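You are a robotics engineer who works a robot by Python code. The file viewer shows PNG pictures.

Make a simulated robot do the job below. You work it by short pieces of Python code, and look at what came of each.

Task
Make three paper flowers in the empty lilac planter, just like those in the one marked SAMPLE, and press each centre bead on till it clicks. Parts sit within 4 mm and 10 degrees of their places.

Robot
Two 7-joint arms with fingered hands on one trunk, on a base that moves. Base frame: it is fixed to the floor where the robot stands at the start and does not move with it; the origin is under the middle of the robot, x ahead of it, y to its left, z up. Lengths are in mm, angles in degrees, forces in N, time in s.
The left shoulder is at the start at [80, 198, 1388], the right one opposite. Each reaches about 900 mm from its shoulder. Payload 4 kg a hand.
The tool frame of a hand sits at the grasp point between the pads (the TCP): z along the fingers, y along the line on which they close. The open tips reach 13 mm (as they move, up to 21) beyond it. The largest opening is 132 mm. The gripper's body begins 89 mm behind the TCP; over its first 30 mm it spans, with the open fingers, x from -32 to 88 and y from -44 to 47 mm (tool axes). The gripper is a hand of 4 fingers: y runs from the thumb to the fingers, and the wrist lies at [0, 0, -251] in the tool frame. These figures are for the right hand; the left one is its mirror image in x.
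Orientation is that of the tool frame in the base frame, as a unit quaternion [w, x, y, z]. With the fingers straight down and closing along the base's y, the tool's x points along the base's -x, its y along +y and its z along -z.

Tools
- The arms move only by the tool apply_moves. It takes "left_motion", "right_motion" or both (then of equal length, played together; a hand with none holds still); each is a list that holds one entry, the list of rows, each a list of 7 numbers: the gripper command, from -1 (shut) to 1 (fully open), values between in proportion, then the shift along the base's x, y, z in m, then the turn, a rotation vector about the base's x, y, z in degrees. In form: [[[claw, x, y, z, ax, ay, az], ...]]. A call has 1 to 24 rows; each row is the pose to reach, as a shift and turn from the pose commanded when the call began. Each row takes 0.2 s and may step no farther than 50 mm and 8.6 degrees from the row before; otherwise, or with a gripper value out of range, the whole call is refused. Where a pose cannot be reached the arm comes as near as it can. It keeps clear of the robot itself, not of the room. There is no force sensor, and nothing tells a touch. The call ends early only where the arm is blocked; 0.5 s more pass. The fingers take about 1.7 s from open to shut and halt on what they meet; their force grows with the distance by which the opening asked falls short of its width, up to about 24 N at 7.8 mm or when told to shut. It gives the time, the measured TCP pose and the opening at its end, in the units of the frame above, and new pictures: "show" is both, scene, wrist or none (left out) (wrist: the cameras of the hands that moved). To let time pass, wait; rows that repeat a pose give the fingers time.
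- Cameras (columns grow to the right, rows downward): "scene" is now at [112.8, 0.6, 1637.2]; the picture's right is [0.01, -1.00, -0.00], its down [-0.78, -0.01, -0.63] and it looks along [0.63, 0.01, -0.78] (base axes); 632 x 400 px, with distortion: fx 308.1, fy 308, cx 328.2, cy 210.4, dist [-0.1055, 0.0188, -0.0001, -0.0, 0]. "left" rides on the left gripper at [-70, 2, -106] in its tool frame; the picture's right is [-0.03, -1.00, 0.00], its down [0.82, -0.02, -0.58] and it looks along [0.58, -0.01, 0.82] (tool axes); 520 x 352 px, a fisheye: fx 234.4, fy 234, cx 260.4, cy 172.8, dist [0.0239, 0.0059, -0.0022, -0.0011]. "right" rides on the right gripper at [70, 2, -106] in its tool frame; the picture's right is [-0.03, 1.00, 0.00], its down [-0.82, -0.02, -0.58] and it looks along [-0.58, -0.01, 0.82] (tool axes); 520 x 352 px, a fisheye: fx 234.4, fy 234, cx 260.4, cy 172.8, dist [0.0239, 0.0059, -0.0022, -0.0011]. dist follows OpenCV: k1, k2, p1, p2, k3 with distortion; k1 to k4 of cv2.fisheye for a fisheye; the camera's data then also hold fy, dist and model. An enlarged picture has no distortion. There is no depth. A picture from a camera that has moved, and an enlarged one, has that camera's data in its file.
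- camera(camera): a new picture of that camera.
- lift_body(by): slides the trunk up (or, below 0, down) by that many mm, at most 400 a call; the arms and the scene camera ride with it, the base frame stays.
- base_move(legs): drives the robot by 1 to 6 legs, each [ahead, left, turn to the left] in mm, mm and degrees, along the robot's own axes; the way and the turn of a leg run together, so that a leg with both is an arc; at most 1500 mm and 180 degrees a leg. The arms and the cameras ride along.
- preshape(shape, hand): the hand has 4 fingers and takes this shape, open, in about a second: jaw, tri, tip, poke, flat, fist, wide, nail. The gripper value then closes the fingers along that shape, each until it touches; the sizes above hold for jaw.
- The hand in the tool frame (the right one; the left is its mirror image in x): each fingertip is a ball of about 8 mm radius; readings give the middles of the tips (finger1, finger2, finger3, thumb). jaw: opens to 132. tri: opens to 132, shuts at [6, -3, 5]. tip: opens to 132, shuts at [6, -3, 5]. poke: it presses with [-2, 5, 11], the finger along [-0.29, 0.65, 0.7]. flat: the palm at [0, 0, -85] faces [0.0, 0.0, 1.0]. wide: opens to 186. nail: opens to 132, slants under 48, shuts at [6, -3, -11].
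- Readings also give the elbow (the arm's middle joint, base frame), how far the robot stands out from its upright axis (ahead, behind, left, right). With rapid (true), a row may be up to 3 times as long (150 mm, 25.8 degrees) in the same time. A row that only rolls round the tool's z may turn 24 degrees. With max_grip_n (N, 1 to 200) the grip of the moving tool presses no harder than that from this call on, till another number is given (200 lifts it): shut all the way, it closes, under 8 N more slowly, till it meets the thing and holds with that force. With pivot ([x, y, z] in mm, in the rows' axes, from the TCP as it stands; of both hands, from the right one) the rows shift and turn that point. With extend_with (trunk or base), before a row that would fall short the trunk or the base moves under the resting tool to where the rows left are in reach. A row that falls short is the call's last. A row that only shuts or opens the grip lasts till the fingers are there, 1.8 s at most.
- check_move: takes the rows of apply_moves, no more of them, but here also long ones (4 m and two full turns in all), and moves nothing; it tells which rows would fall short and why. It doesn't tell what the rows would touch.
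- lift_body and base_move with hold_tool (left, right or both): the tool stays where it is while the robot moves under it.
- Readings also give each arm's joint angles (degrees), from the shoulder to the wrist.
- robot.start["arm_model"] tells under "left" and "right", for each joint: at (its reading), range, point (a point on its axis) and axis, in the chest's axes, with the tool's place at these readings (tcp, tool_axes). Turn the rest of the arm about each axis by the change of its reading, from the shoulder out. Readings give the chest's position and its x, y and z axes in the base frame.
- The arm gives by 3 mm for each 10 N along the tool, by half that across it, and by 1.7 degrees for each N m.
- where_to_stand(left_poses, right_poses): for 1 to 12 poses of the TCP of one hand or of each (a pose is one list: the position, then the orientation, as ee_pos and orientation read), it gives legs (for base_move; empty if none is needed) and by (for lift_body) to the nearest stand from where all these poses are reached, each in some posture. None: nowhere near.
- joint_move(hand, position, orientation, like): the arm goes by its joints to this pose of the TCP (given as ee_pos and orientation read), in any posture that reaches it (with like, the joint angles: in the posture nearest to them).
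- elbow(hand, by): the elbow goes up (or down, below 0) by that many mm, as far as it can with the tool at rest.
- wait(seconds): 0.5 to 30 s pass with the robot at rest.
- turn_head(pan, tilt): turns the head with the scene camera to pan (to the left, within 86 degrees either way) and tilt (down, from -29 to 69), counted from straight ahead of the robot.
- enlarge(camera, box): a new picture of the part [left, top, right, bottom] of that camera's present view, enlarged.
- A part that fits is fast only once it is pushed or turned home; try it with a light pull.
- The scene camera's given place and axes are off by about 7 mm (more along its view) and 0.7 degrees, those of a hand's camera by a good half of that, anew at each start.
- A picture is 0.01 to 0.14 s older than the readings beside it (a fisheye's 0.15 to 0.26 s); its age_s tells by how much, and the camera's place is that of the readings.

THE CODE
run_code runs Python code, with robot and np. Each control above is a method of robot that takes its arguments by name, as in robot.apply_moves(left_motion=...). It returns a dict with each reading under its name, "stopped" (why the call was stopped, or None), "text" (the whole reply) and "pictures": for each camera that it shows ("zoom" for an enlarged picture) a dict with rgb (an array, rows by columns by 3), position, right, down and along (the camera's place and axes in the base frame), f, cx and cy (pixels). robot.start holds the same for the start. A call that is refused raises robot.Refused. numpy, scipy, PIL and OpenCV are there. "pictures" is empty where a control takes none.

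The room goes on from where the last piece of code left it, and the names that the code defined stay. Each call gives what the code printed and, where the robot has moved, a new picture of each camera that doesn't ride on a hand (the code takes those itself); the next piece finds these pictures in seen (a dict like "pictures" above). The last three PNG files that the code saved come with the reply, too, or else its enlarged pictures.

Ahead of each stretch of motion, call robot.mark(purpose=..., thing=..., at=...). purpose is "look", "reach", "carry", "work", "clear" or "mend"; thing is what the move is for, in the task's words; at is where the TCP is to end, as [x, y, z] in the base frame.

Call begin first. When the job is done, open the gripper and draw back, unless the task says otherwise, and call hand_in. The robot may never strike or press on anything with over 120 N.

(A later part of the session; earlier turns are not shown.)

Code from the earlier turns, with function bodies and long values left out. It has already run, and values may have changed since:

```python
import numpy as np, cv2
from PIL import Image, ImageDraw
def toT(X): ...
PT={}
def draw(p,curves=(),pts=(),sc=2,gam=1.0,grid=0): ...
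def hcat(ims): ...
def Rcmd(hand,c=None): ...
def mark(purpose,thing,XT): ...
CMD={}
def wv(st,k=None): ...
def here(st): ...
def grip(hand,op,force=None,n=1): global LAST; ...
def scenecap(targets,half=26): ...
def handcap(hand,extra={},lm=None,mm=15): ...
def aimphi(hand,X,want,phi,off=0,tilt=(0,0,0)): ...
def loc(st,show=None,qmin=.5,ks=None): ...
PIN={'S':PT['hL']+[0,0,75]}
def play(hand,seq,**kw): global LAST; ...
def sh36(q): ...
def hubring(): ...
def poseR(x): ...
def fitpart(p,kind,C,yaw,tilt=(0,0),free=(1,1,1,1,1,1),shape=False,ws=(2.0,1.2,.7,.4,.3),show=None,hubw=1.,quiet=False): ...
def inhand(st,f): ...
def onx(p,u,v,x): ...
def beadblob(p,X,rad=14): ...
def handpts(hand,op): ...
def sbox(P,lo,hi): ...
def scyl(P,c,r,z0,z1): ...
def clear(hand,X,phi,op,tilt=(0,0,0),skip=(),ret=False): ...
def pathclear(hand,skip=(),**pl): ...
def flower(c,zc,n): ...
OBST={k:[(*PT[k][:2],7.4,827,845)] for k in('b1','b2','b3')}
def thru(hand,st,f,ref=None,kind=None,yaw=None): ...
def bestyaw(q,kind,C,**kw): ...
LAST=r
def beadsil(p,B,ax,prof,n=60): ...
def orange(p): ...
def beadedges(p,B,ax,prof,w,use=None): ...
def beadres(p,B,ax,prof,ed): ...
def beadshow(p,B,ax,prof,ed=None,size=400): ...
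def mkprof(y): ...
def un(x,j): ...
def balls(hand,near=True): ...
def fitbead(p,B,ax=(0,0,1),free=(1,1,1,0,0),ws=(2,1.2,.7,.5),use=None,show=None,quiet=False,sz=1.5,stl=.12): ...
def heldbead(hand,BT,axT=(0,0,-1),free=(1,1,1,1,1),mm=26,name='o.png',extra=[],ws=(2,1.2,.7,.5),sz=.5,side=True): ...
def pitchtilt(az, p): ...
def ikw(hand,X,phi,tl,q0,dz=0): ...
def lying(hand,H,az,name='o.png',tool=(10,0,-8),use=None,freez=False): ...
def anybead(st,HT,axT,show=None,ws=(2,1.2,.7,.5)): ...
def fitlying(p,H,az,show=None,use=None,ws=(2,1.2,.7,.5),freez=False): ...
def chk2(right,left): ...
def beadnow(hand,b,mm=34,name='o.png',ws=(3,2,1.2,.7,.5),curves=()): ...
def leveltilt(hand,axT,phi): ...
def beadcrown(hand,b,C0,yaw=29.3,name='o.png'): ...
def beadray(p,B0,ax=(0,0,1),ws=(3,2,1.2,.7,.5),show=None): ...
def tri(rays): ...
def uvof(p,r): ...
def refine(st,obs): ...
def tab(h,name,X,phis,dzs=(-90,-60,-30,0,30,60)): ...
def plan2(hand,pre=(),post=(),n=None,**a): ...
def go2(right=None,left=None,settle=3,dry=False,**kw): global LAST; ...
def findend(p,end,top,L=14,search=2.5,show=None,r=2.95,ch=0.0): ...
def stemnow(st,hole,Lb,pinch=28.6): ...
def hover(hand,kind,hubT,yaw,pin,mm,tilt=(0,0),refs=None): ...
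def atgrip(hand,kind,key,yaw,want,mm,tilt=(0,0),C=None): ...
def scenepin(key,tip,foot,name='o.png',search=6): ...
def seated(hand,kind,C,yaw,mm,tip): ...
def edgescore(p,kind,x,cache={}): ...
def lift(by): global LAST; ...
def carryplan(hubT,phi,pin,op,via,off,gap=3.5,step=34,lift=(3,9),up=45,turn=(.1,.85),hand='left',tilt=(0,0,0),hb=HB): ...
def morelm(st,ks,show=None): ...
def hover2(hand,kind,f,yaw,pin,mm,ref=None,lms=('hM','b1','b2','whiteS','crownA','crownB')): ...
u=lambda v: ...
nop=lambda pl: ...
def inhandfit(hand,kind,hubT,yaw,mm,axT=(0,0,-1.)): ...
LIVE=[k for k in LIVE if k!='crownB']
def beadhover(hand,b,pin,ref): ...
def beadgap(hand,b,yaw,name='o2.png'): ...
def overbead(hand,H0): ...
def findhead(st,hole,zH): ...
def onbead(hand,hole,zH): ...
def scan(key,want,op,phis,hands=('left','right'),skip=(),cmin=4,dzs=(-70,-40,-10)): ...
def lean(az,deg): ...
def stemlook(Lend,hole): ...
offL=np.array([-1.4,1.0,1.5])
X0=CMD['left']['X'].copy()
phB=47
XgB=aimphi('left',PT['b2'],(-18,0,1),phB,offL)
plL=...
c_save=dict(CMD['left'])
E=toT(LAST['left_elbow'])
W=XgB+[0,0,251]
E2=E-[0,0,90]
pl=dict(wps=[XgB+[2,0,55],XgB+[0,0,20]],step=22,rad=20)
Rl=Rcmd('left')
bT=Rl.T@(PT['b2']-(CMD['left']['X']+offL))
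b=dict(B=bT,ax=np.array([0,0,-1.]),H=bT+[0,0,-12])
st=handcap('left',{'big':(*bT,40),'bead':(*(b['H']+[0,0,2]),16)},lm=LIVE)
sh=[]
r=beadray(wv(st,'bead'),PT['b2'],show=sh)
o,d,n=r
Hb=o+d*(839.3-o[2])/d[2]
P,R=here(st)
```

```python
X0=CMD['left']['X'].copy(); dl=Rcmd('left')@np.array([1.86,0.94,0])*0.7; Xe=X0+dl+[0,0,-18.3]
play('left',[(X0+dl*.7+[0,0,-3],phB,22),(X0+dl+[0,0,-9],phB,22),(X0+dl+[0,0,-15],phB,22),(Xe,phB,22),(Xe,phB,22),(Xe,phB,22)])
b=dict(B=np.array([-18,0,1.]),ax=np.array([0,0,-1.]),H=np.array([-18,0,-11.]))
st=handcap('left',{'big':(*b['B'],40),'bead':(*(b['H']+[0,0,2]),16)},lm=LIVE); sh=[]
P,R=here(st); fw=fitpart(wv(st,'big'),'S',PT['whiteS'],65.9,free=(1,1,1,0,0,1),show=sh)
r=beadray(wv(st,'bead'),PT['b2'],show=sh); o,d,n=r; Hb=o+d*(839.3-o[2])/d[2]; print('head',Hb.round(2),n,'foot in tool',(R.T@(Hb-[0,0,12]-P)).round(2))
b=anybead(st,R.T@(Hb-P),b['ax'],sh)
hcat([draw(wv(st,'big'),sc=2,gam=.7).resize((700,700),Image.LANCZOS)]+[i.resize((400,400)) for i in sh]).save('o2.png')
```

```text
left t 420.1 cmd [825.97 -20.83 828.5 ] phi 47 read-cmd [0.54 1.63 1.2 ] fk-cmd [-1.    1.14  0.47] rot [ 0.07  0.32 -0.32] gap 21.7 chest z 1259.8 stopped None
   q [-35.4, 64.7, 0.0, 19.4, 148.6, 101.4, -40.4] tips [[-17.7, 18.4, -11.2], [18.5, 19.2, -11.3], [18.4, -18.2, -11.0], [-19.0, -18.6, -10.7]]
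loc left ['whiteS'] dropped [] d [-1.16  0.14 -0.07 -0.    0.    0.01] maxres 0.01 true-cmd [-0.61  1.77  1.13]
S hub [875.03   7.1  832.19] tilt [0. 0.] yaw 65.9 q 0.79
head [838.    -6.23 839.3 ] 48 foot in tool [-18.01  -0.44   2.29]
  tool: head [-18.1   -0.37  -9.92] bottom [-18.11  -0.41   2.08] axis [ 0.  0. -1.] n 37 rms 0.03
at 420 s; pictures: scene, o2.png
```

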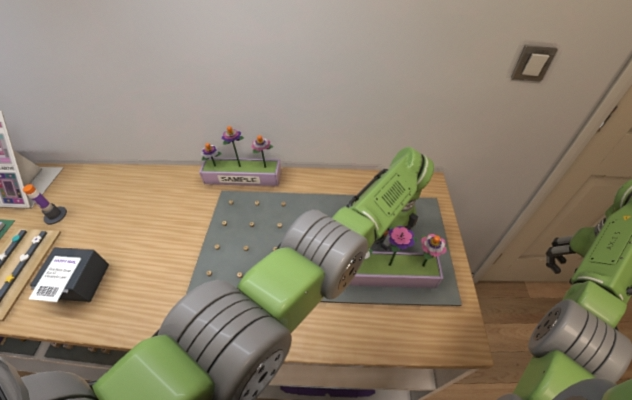

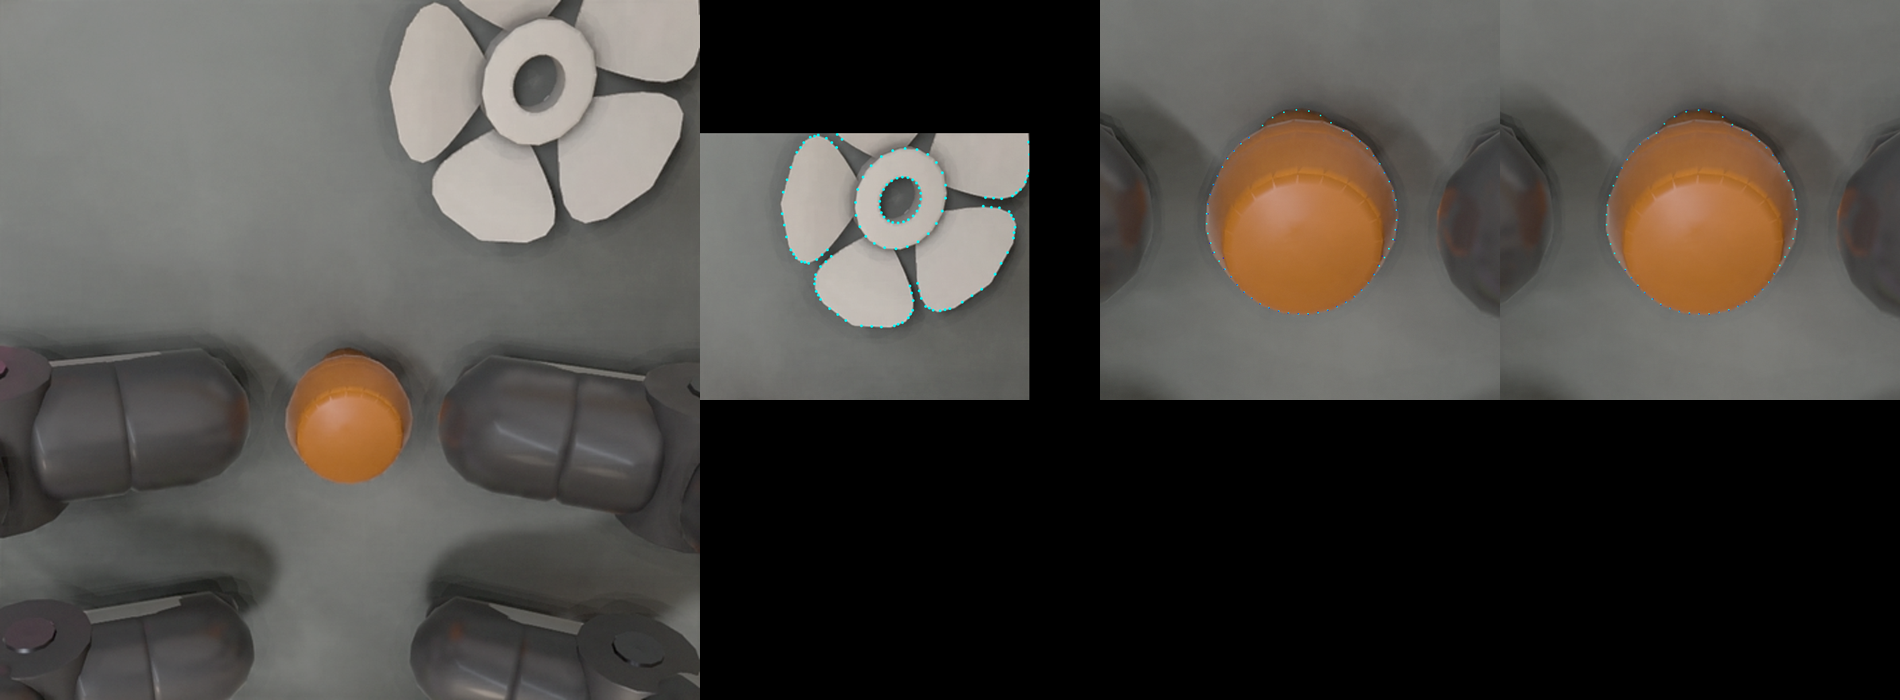

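```python
X=CMD['left']['X']+Rcmd('left')@np.array([0,-0.2,0])+[0,0,-1.0]
play('left',[(X,phB,22),(X,phB,22)])
grip('left',0,5)
st,b=beadnow('left',dict(B=np.array([-18.1,0,1.]),ax=np.array([0,0,-1.]),H=np.array([-18.1,0,-11.])))
```

```text
left t 420.5 cmd [826.11 -20.96 827.5 ] phi 47 read-cmd [0.31 2.05 1.8 ] fk-cmd [-1.15  1.38  1.21] rot [ 0.2   0.12 -0.21] gap 21.7 chest z 1259.8 stopped None
   q [-35.4, 64.6, 0.1, 19.4, 148.6, 101.4, -40.4] tips [[-17.7, 18.4, -11.2], [18.5, 19.2, -11.3], [18.4, -18.2, -11.0], [-19.0, -18.6, -10.7]]
left t 421.6 cmd [826.11 -20.96 827.5 ] phi 47 read-cmd [0.18 1.8  1.1 ] fk-cmd [-1.21  1.41  1.15] rot [ 0.23  0.28 -0.21] gap 7.5 chest z 1259.8 stopped None
   q [-35.4, 64.6, 0.1, 19.4, 148.6, 101.4, -40.4] tips [[-18.1, 15.8, -10.9], [18.6, 7.3, -9.9], [18.4, -6.9, -10.2], [-19.1, -15.2, -9.8]]
loc left ['whiteS'] dropped [] d [-0.03 -0.09  0.01  0.   -0.   -0.  ] maxres 0.0 true-cmd [0.14 1.72 1.11]
  tool: head [-17.74  -0.35 -10.85] bottom [-16.67  -0.63   1.1 ] axis [-0.09  0.02 -1.  ] n 35 rms 0.03
  world bottom [838.11  -7.51 827.5 ] tilt [2.7 4.5]
at 422 s; pictures: scene, o.png
```

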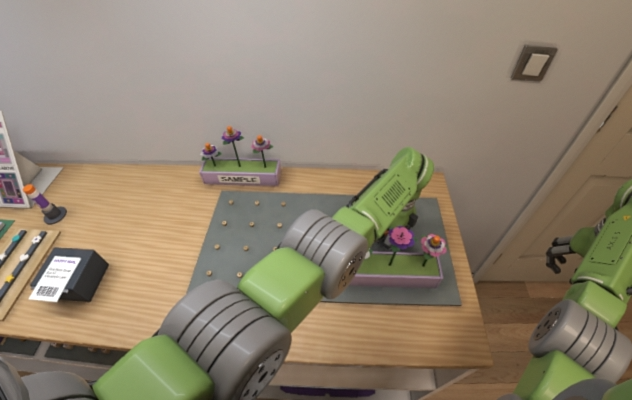

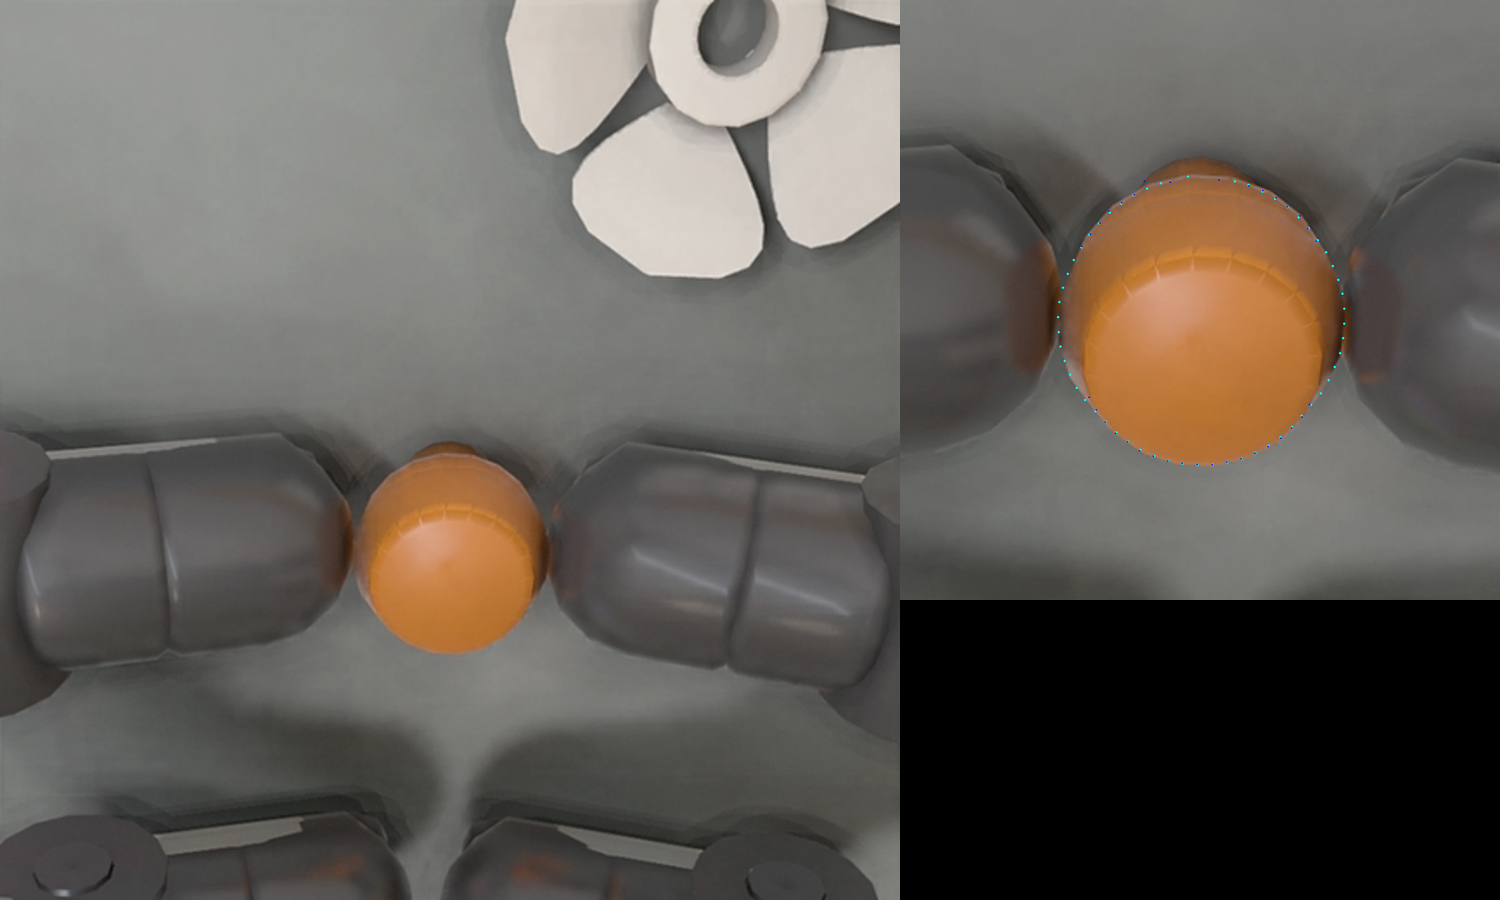

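```python
mark('carry','centre bead',(800,330,930))
X=CMD['left']['X'].copy()
play('left',[(X+[0,0,d],phB,0) for d in(2,6,13,22)])
st,b=beadnow('left',dict(B=np.array([-17.9,-0.3,1.1]),ax=np.array([0,0,-1.]),H=np.array([-17.8,-0.3,-10.9])),ws=(1.5,1,.7,.5))
```

```text
left t 422.9 cmd [826.11 -20.96 849.5 ] phi 47 read-cmd [-0.61  1.99  1.5 ] fk-cmd [-1.5   1.77  1.69] rot [ 0.13  0.22 -0.21] gap 4.9 chest z 1259.8 stopped None
   q [-35.4, 59.1, 8.9, 21.2, 145.3, 108.3, -43.7] tips [[-18.3, 12.7, -11.1], [18.6, 5.5, -11.3], [18.2, -6.3, -10.4], [-19.4, -12.7, -11.2]]
loc left ['whiteS'] dropped [] d [ 0.1   0.06 -0.    0.   -0.    0.  ] maxres 0.0 true-cmd [-0.51  2.05  1.5 ]
  tool: head [-17.66   0.33 -11.74] bottom [-17.63   0.3    0.26] axis [-0.  0. -1.] n 35 rms 0.02
  world bottom [837.44  -5.84 850.73] tilt [0.2 0.1]
at 423 s; pictures: scene, o.png
```

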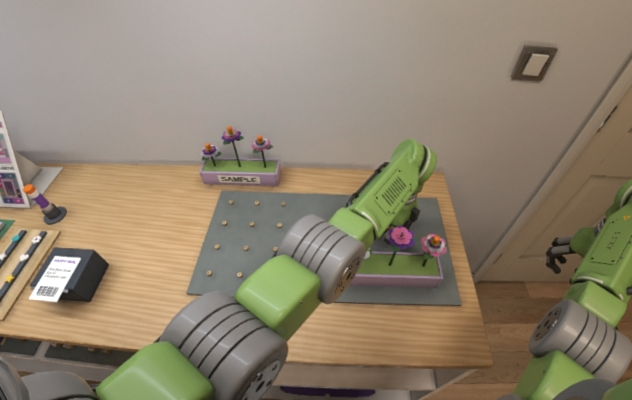

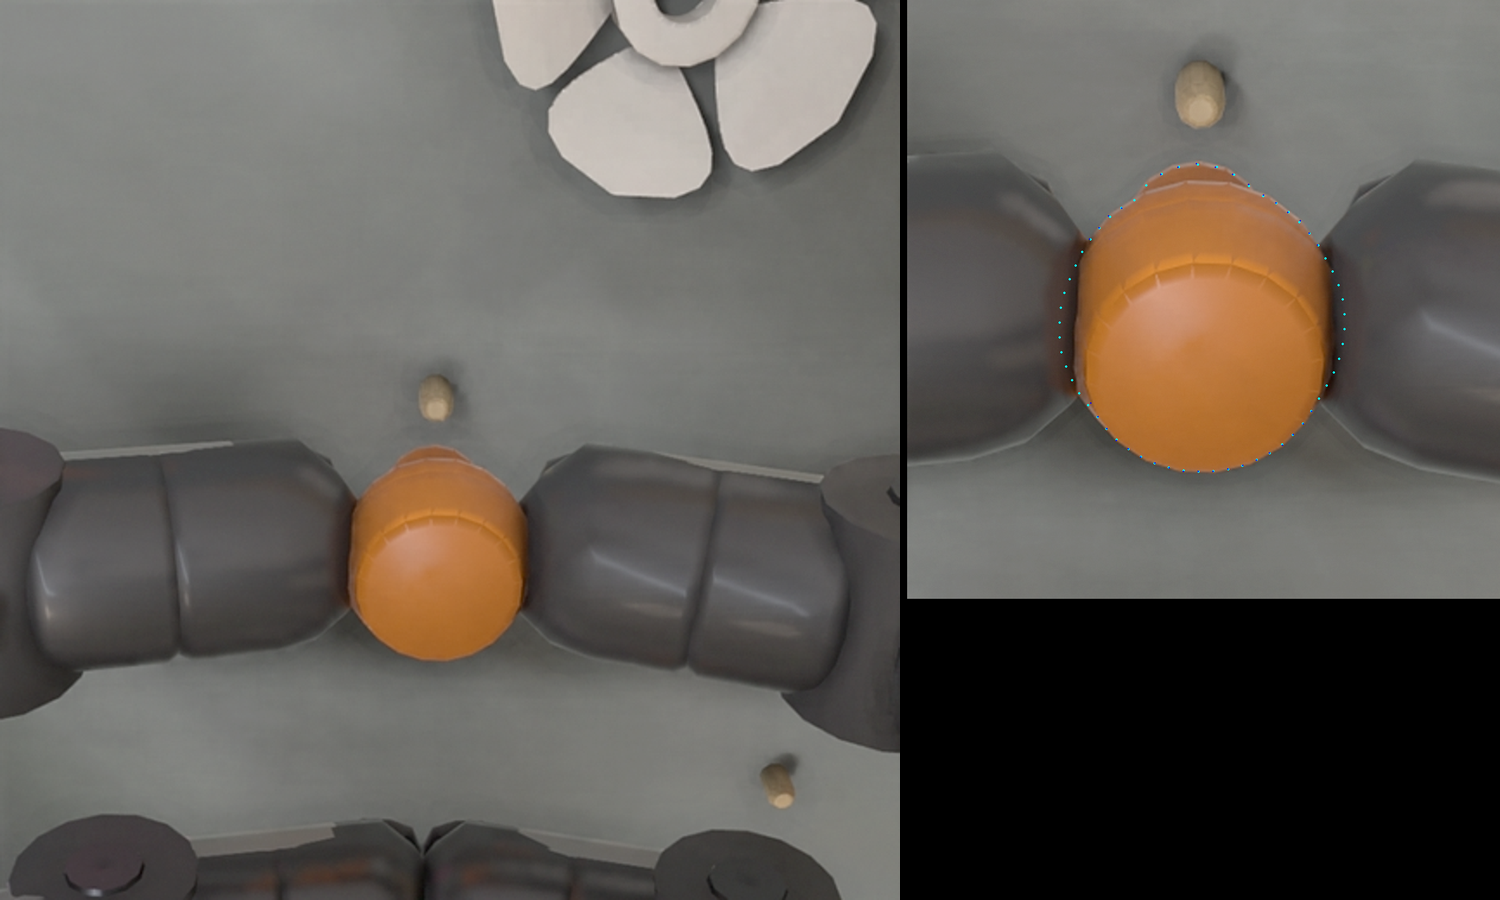

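```python
OBST.pop('b2'); OBST['pegb2']=[(838.1,-6.2,1.6,827,833)]
lift(104)
Xp,ss=scenepin('L',PIN['L'],(719.1,0,877),search=8); print(Xp)
```

```text
chest moved [ -0.3   0.2 100.2]
right tool moved [ -0.   -1.7 102.8]
right t 424.6 cmd [ 690. -410. 1005.] phi 135 read-cmd [-0.66 -3.76 -1.7 ] fk-cmd [-1.26 -3.48 -0.73] rot [-0.19  0.17  0.12] gap 22.3 chest z 1360.0 stopped None
   q [44.4, 10.7, 69.1, 27.6, 128.3, 136.6, 40.2] tips [[17.1, 20.2, -10.8], [-17.7, 20.6, -10.6], [-18.1, -19.6, -11.6], [18.8, -20.5, -11.5]]
left tool moved [  0.1   0.9 101.6]
left t 424.6 cmd [826.11 -20.96 953.5 ] phi 47 read-cmd [-0.54  2.84 -0.9 ] fk-cmd [-2.83  2.28  0.6 ] rot [ 0.23  0.28 -0.21] gap 4.9 chest z 1360.0 stopped None
   q [-35.4, 58.3, 11.7, 19.0, 145.4, 108.2, -43.6] tips [[-18.3, 12.7, -11.1], [18.6, 5.5, -11.3], [18.2, -6.3, -10.4], [-19.4, -12.7, -11.2]]
loc scene ['hM', 'whiteS'] dropped [] d [-0.34  0.48  0.08  0.01 -0.04 -0.04] maxres 0.09
pin [ 715.97   -4.11 1011.7 ] q 0.98 dr -0.04
[ 715.97   -4.11 1011.7 ]
at 425 s; pictures: scene, o.png
```

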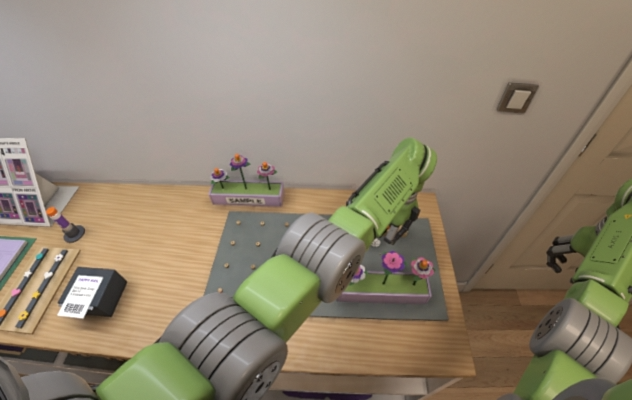

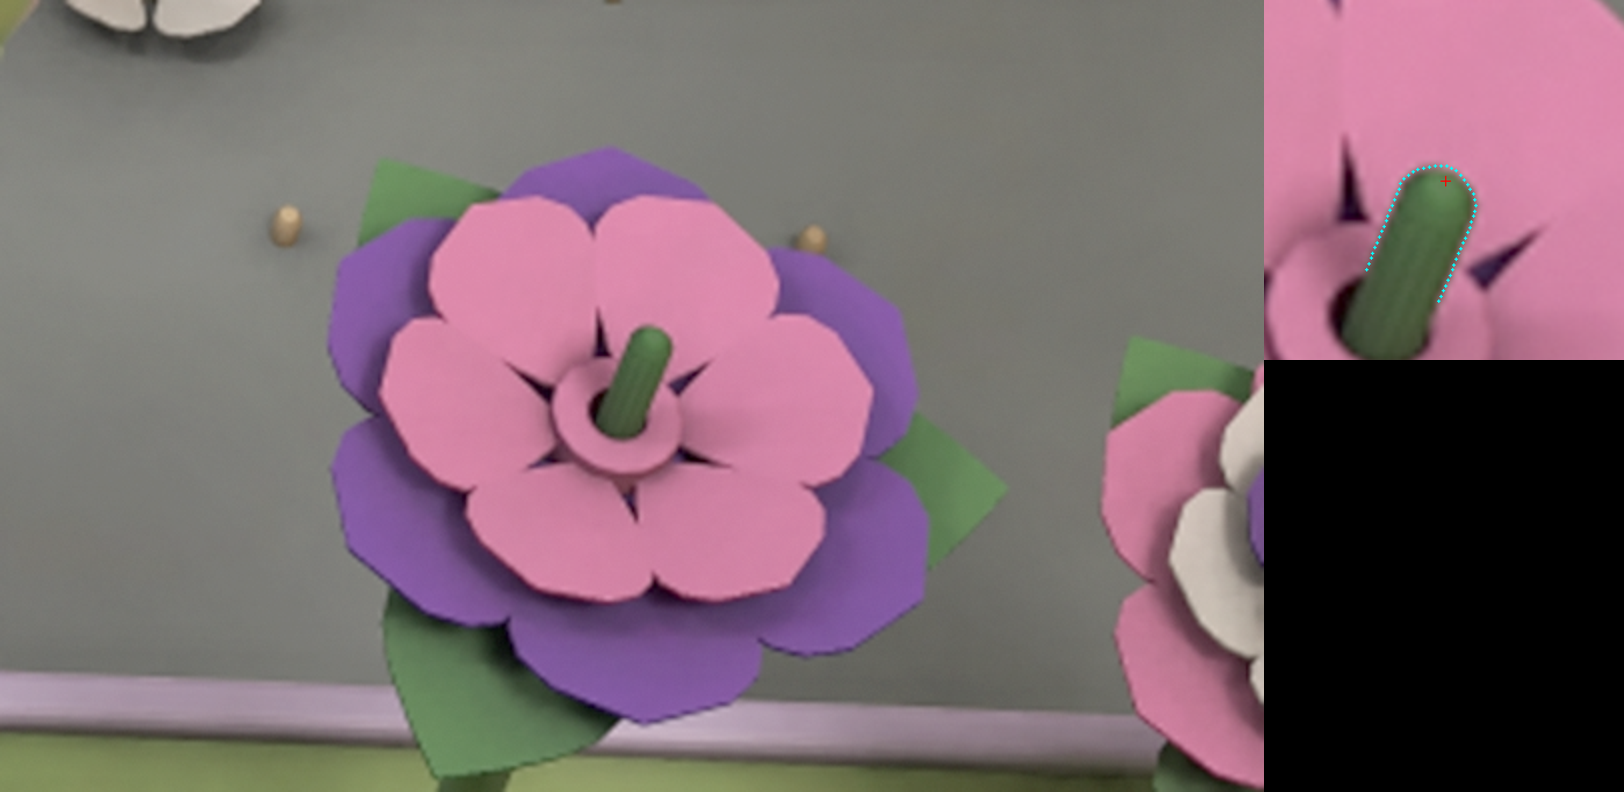

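```python
PIN['L']=Xp.copy()
ss2=scenecap({'p':(716.5,-3.6,995,42),'w':(*PT['whiteS'],22),**{k:PT[k] for k in ['hM','whiteS']}},22); ss2=loc(ss2,ks=['hM','whiteS']); sh=[]
fref=fitpart(wv(ss2,'p'),'M',(716.6,-3.4,995.2),33.5,tilt=(1.5,-1),free=(1,1,0,1,1,1),show=sh); fref['kind']='M'
fL=fitpart(wv(ss2,'p'),'L',(716.8,-4,990.7),57.2,tilt=(1.5,-1),free=(1,1,0,0,0,1),hubw=0,show=sh)
hcat(sh).save('o.png'); print(fw['V'])
offR=np.array([-0.8,-2.5,0.0]); phW=173.9
XgW=aimphi('right',PT['whiteS'],(-16,0,-1.5),phW,offR); print(XgW)
plR=dict(wps=[(800,-250,1035),(866,-40,1030),XgW+[4,0,110],XgW+[0,0,45],XgW+[0,0,20]],phi=phW,op=35,step=42,rad=50,turn=(0,.55),opspan=(.1,.5))
pathclear('right',skip=['whiteS'],**plR)
plL=dict(wps=[(838,60,985),(830,200,975),(790,355,930)],phi=115,step=36,rad=50,turn=(.4,1))
pathclear('left',**plL)
go2(right=plR,left=plL,dry=True)
```

```text
loc scene ['hM', 'whiteS'] dropped [] d [-0.35  0.46  0.09  0.01 -0.04 -0.03] maxres 0.09
M hub [717.5   -3.73 995.2 ] tilt [ 1.2 -1.8] yaw 33.4 q 0.94
L hub [716.59  -4.44 990.7 ] tilt [ 1.5 -1. ] yaw 57.3 q 0.89
[[15.57  0.    3.32]
 [14.18  5.01  3.11]
 [12.78  6.81  2.76]
 [10.9   7.26  2.06]
 [ 8.2   5.35  0.28]]
[859.94  11.21 830.34]
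16 rows; [(14.7, 'flT', 'body', [860.0, 11.0, 856.0]), (15.9, 'rack', 'finger', [860.0, 11.0, 850.0]), (21.8, 'pegb2', 'finger', [860.0, 11.0, 850.0]), (33.6, 'flS', 'body', [860.0, 11.0, 850.0])]
14 rows; [(19.6, 'flT', 'finger', [827.0, -17.0, 955.0]), (59.7, 'flM', 'finger', [827.0, -17.0, 955.0]), (75.4, 'flS', 'finger', [835.0, 54.0, 979.0]), (92.8, 'planter', 'finger', [827.0, -17.0, 955.0])]
16 rows every row is in reach
left
at 425 s; pictures: scene, o.png
```

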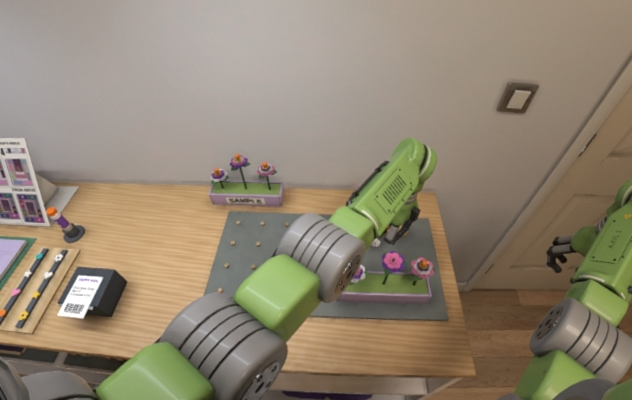

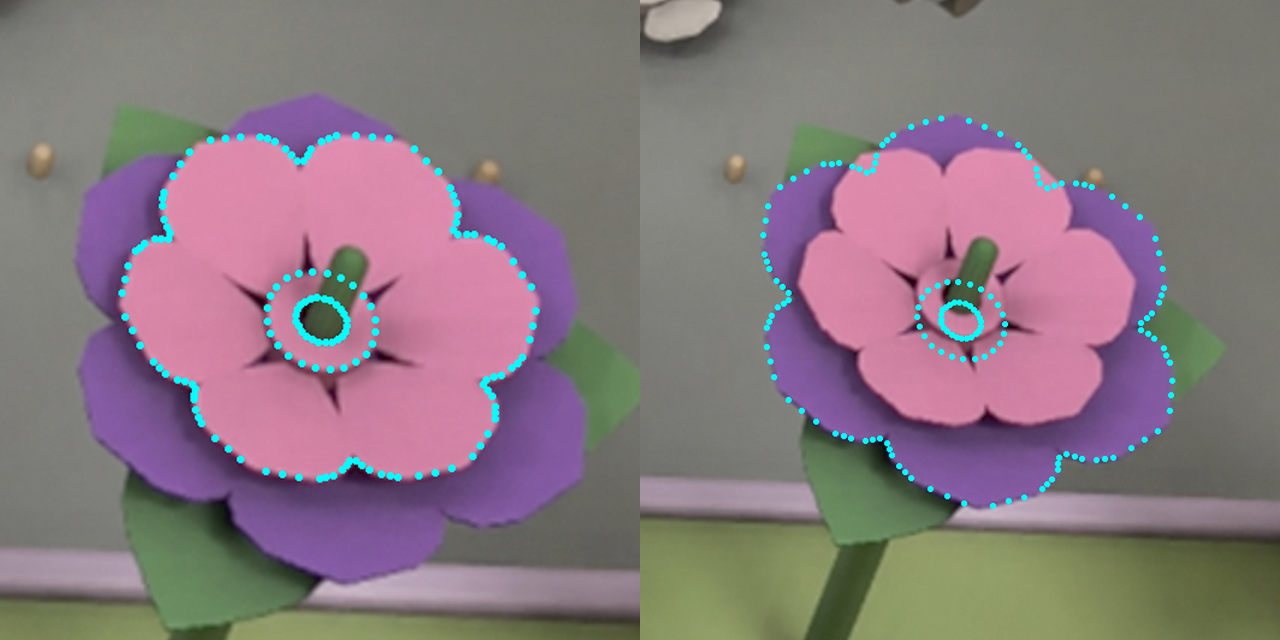

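```python
mark('reach','small white petal',XgW)
go2(right=plR,left=plL,settle=3)
print('elbows',toT(LAST['right_elbow']),toT(LAST['left_elbow']))
stb,b=beadnow('left',b,ws=(1.5,1,.7,.5),name='o.png')
st,f=atgrip('right','S','whiteS',65.9,(-16,0,18.5),30)
```

```text
right t 429.4 cmd [859.94  11.21 850.34] phi 173.9 read-cmd [-1.34 -1.54 -1.34] fk-cmd [-2.3  -0.73 -0.81] rot [ 0.01 -0.11  0.14] gap 34.1 chest z 1363.1 stopped None
   q [-6.7, 27.4, 28.7, 31.6, 146.4, 106.0, 70.1] tips [[18.3, 25.6, -9.4], [-18.1, 24.9, -10.6], [-17.8, -25.1, -11.2], [18.8, -25.1, -11.3]]
left t 429.4 cmd [790. 355. 930.] phi 115 read-cmd [-0.89  2.03  0.8 ] fk-cmd [-2.48  2.33  1.41] rot [ 0.16 -0.2  -0.1 ] gap 4.9 chest z 1363.1 stopped None
   q [1.8, 3.0, 53.9, 49.2, 130.0, 134.1, -27.8] tips [[-18.3, 12.7, -11.1], [18.6, 5.5, -11.3], [18.2, -6.3, -10.4], [-19.4, -12.7, -11.2]]
elbows [ 555.96  -34.97 1148.7 ] [ 481.09  336.87 1133.9 ]
loc left ['crownA'] dropped [] d [-0.98 -0.24  0.07 -0.01  0.01 -0.03] maxres 0.01 true-cmd [-1.87  1.79  0.87]
  tool: head [-17.81   0.27 -11.87] bottom [-17.88   0.29   0.13] axis [ 0.01 -0.   -1.  ] n 36 rms 0.02
  world bottom [780.34 372.89 930.75] tilt [ 0.1 -0.4]
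loc right ['crownA'] dropped [] d [-0.14 -0.09 -0.07 -0.   -0.    0.  ] maxres 0.0 true-cmd [-1.48 -1.63 -1.4 ]
S hub [874.4    7.33 832.09] tilt [-0.1  0. ] yaw 65.8 q 0.99
  in tool [-16.07  -0.57  16.87] tilt 0.2 [-0.  0. -1.]
at 429 s; pictures: scene, o.png, o2.png
```

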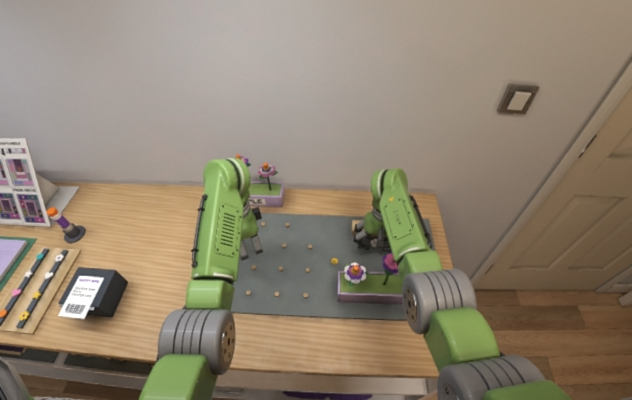

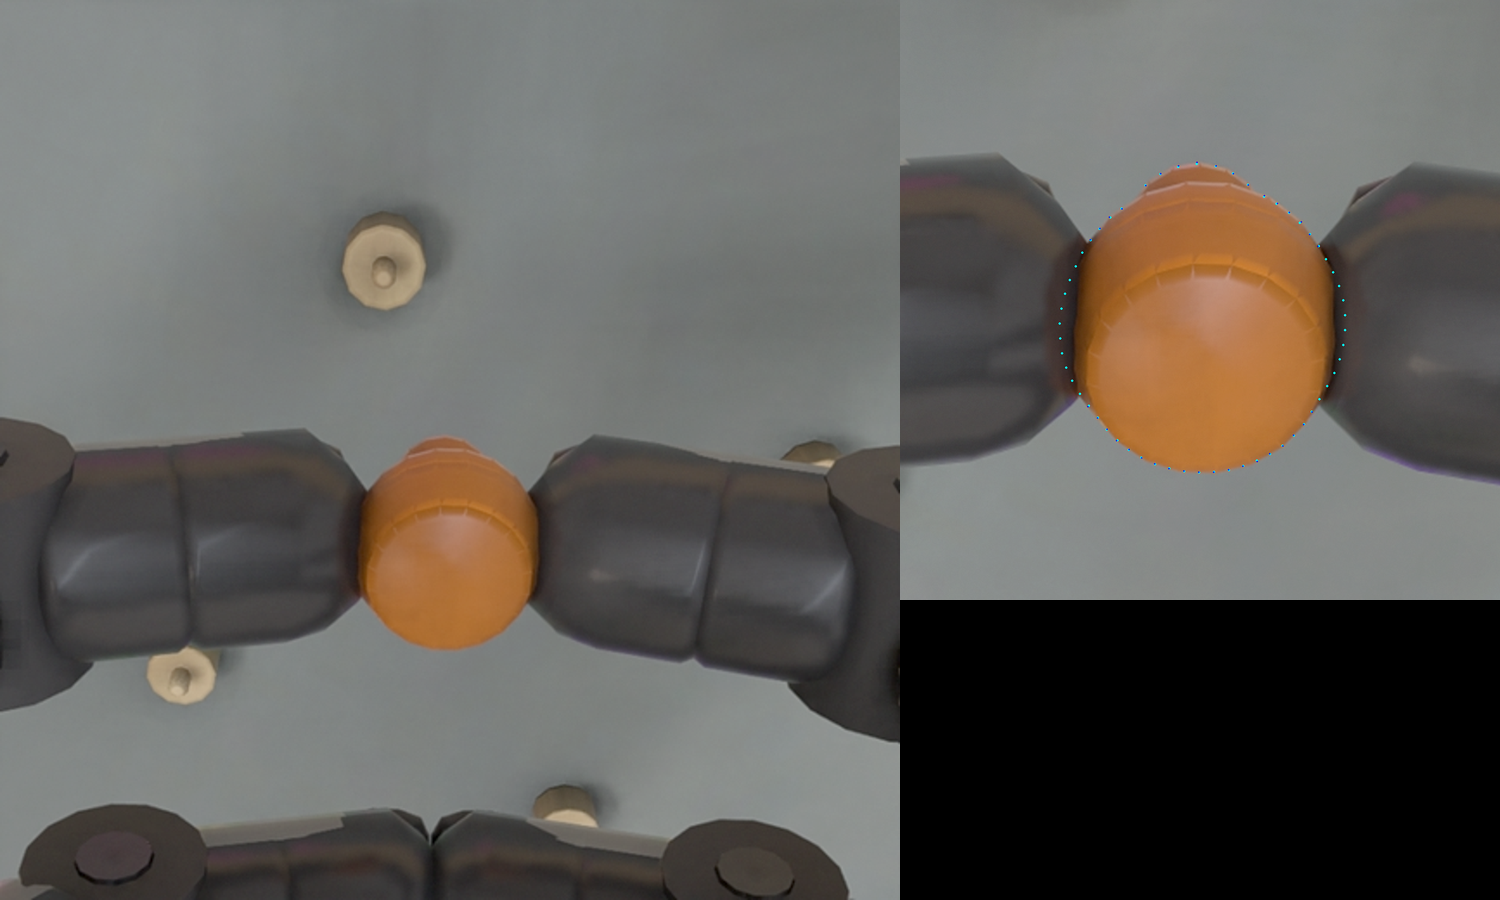

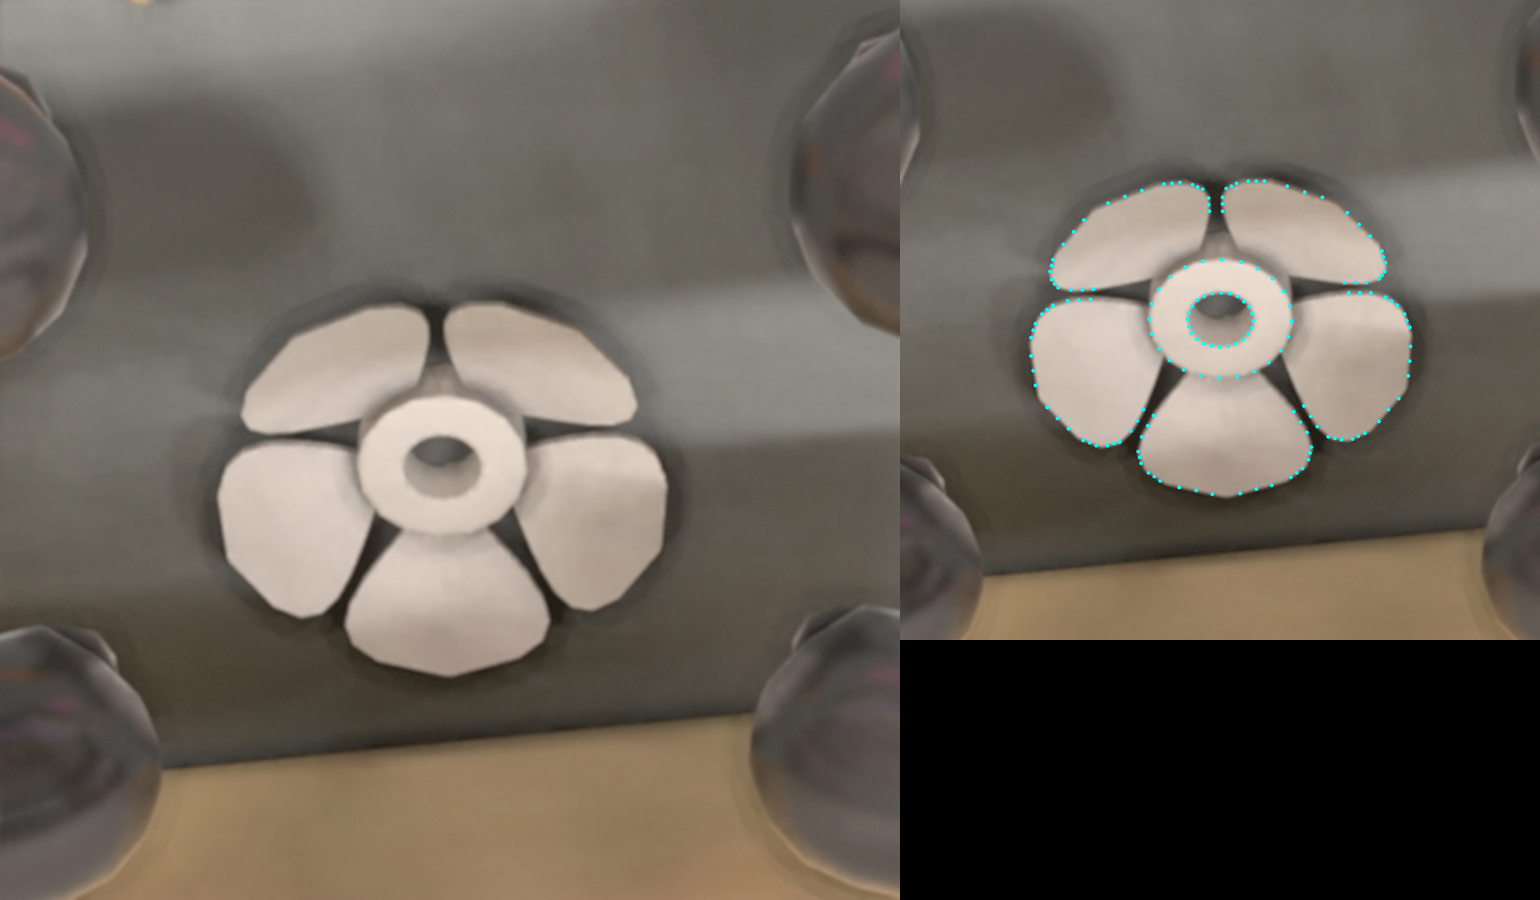

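```python
LIVE.remove('whiteS')
X0=CMD['right']['X'].copy(); dl=Rcmd('right')@np.array([0,-0.5,0]); Xe=X0+dl+[0,0,-18.2]
play('right',[(X0+dl*.7+[0,0,-3],phW,36),(X0+dl+[0,0,-9],phW,36),(X0+dl+[0,0,-15],phW,36),(Xe,phW,36),(Xe,phW,36),(Xe,phW,36)])
st,f=atgrip('right','S','whiteS',65.9,(-16,0,-1.5),30)
```

```text
right t 430.7 cmd [859.88  10.71 832.14] phi 173.9 read-cmd [-1.66 -1.88 -0.64] fk-cmd [-1.18 -2.08 -0.01] rot [ 0.01 -0.11  0.14] gap 35.9 chest z 1363.1 stopped None
   q [-6.5, 29.5, 24.8, 30.5, 148.3, 101.9, 71.9] tips [[18.3, 25.6, -9.4], [-18.6, 25.6, -10.9], [-17.1, -25.9, -11.1], [18.9, -25.5, -11.2]]
loc right ['crownA'] dropped [] d [ 0.26 -1.22 -0.68 -0.02 -0.01  0.  ] maxres 0.01 true-cmd [-1.41 -3.1  -1.32]
S hub [874.39   7.2  832.46] tilt [0.  0.1] yaw 65.9 q 0.99
  in tool [-15.88   1.26  -1.62] tilt 0.2 [-0. -0. -1.]
at 431 s; pictures: scene, o2.png
```

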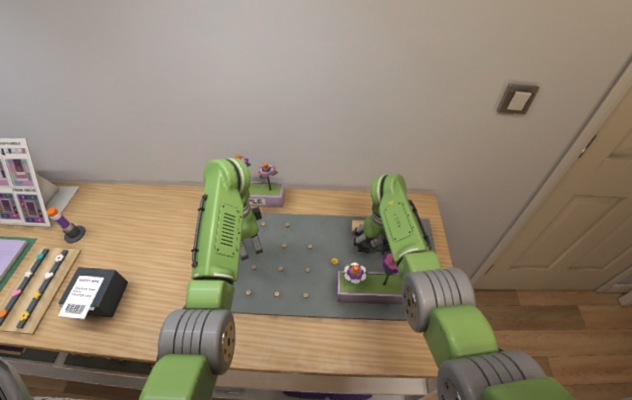

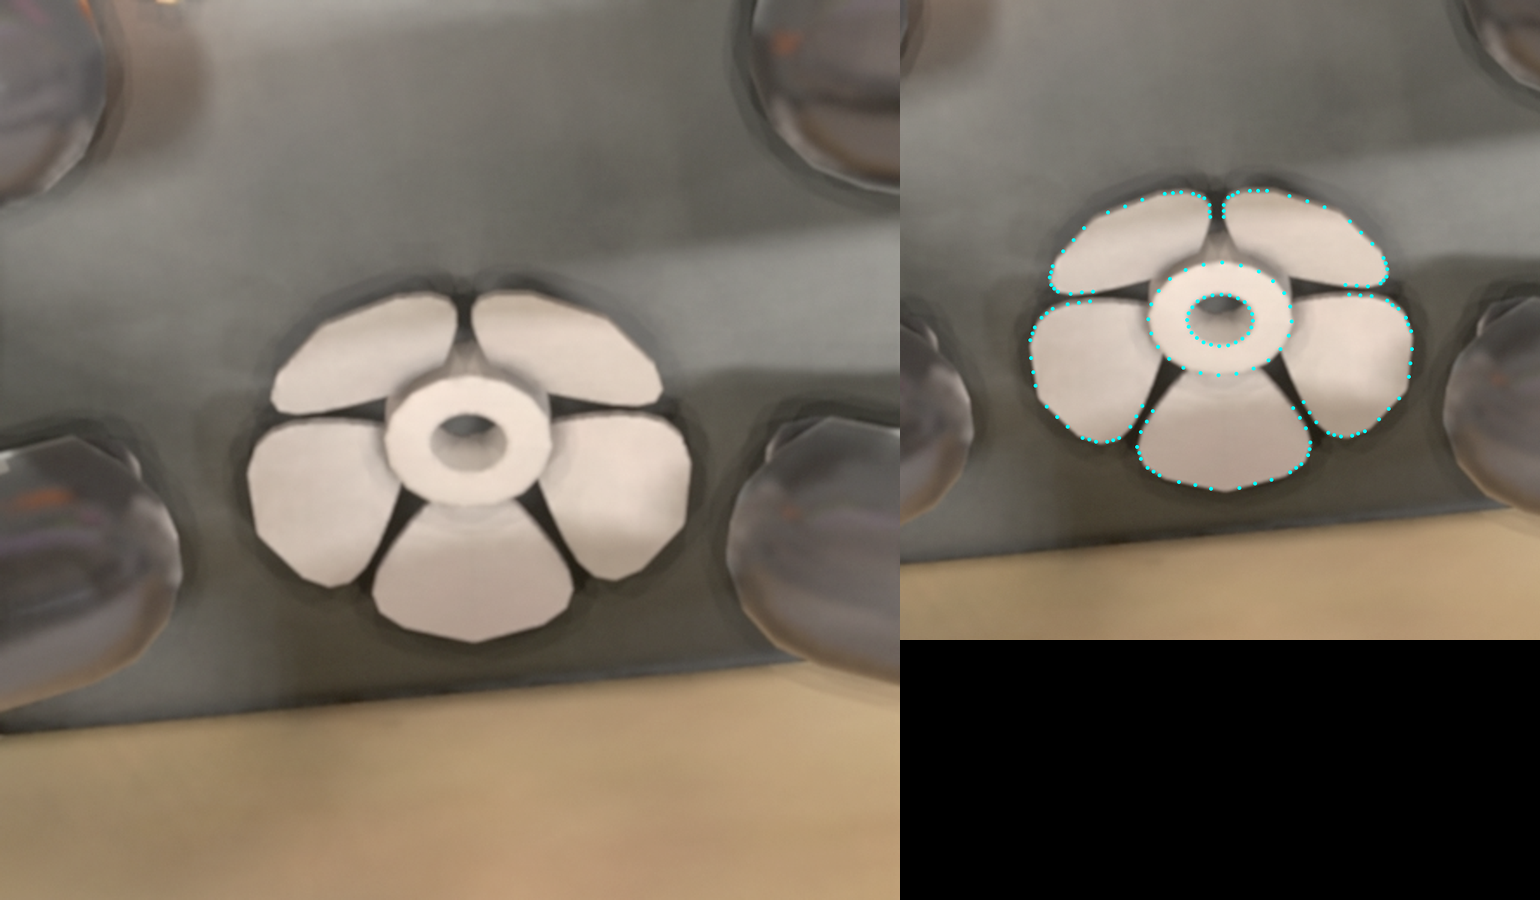

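```python
X=CMD['right']['X']+Rcmd('right')@np.array([0.1,1.0,0])
play('right',[(X,phW,36),(X,phW,33),(X,phW,14)],max_grip_n=3)
st,f=inhandfit('right','S',(-16,0.2,-1.6),65.9,30)
```

```text
right t 436.3 cmd [859.89  11.72 832.14] phi 173.9 read-cmd [-0.7  -2.29  0.46] fk-cmd [-1.3  -0.71  0.27] rot [ 0.01 -0.11  0.14] gap 19.2 chest z 1363.1 stopped None
   q [-6.7, 29.6, 24.7, 30.5, 148.4, 101.9, 72.0] tips [[18.2, 12.8, -11.7], [-18.7, 18.6, -9.6], [-18.1, -18.5, -11.4], [19.1, -16.8, -11.5]]
loc right ['crownA'] dropped [] d [-0.44 -1.05 -0.7  -0.02 -0.01  0.02] maxres 0.01 true-cmd [-1.14 -3.34 -0.24]
S hub [874.64   6.88 832.81] tilt [-1.   2.1] yaw 66.4 q 0.92
  in tool [-15.96   0.17  -0.88] tilt 2.4 [-0.04  0.02 -1.  ]
at 436 s; pictures: scene, o2.png
```

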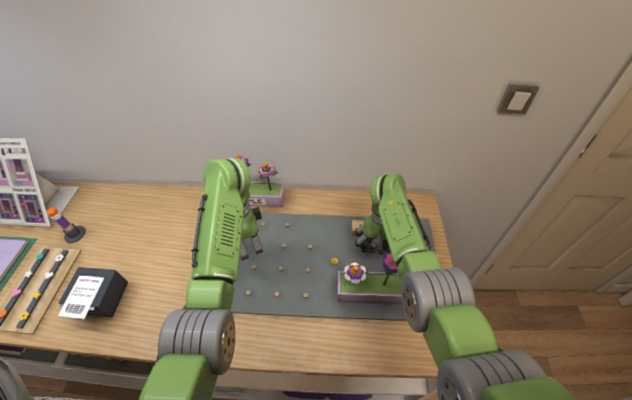

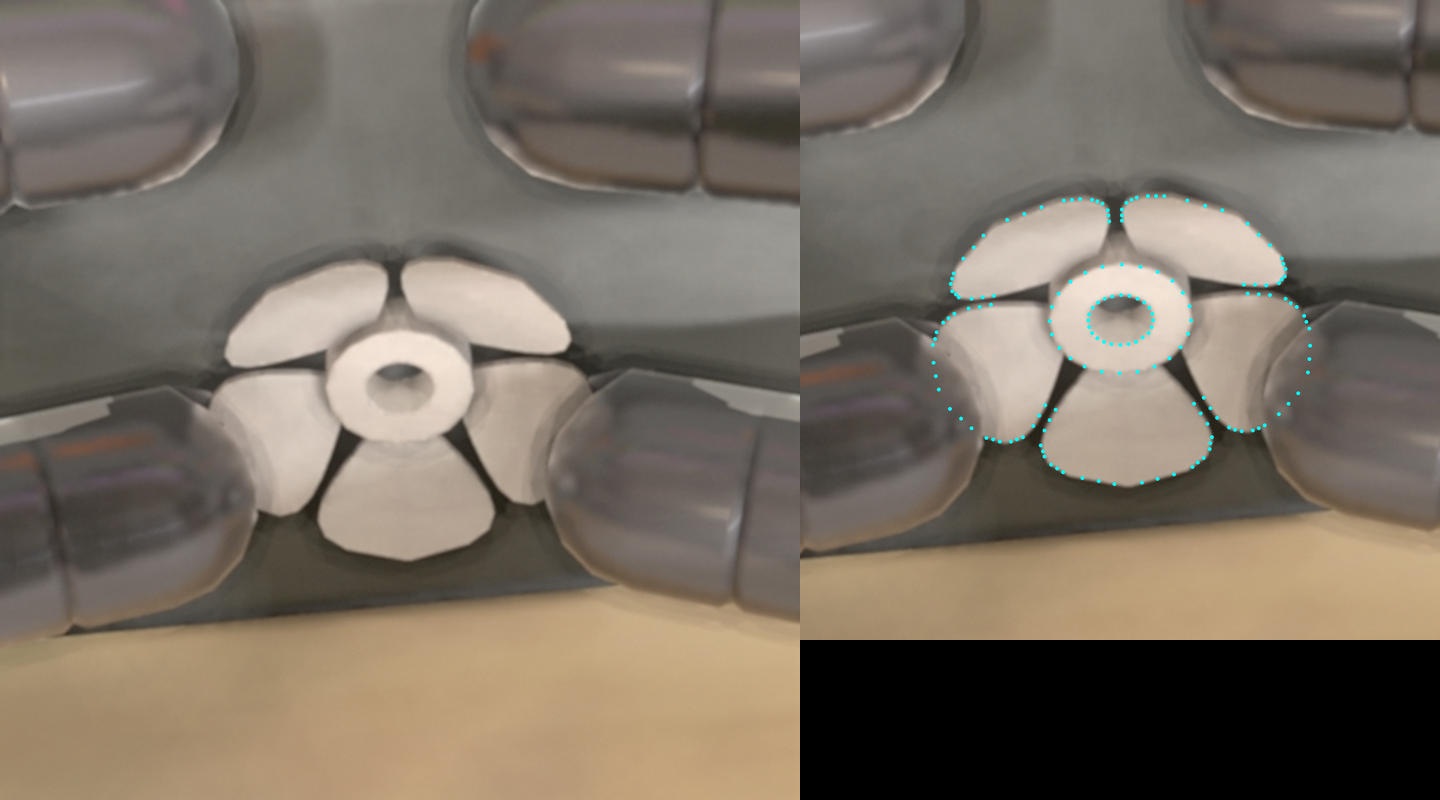

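```python
mark('carry','small white petal',(700,-1,998))
X=CMD['right']['X'].copy()
play('right',[(X+[0,0,d],phW,14) for d in(1.5,4,8)])
st,f=inhandfit('right','S',f['hubT'],66.4,30,axT=f['axT'])
print(LAST['left_finger_gap'])
```

```text
right t 437.3 cmd [859.89  11.72 840.14] phi 173.9 read-cmd [-0.13 -1.4   0.56] fk-cmd [-1.33 -2.21  0.08] rot [ 0.01 -0.11  0.14] gap 19.0 chest z 1363.1 stopped None
   q [-6.6, 28.6, 26.4, 31.2, 147.4, 103.8, 71.1] tips [[18.2, 12.8, -11.7], [-18.7, 18.6, -9.6], [-18.1, -18.5, -11.4], [19.1, -16.8, -11.5]]
loc right ['crownA'] dropped [] d [-0.84 -1.96 -1.07 -0.03 -0.01  0.03] maxres 0.01 true-cmd [-0.97 -3.36 -0.51]
S hub [874.82   6.9  840.36] tilt [-1.5  2.6] yaw 66.4 q 0.89
  in tool [-15.97   0.21  -0.71] tilt 3.1 [-0.04  0.03 -1.  ]
4.9
at 437 s; pictures: scene, o2.png
```

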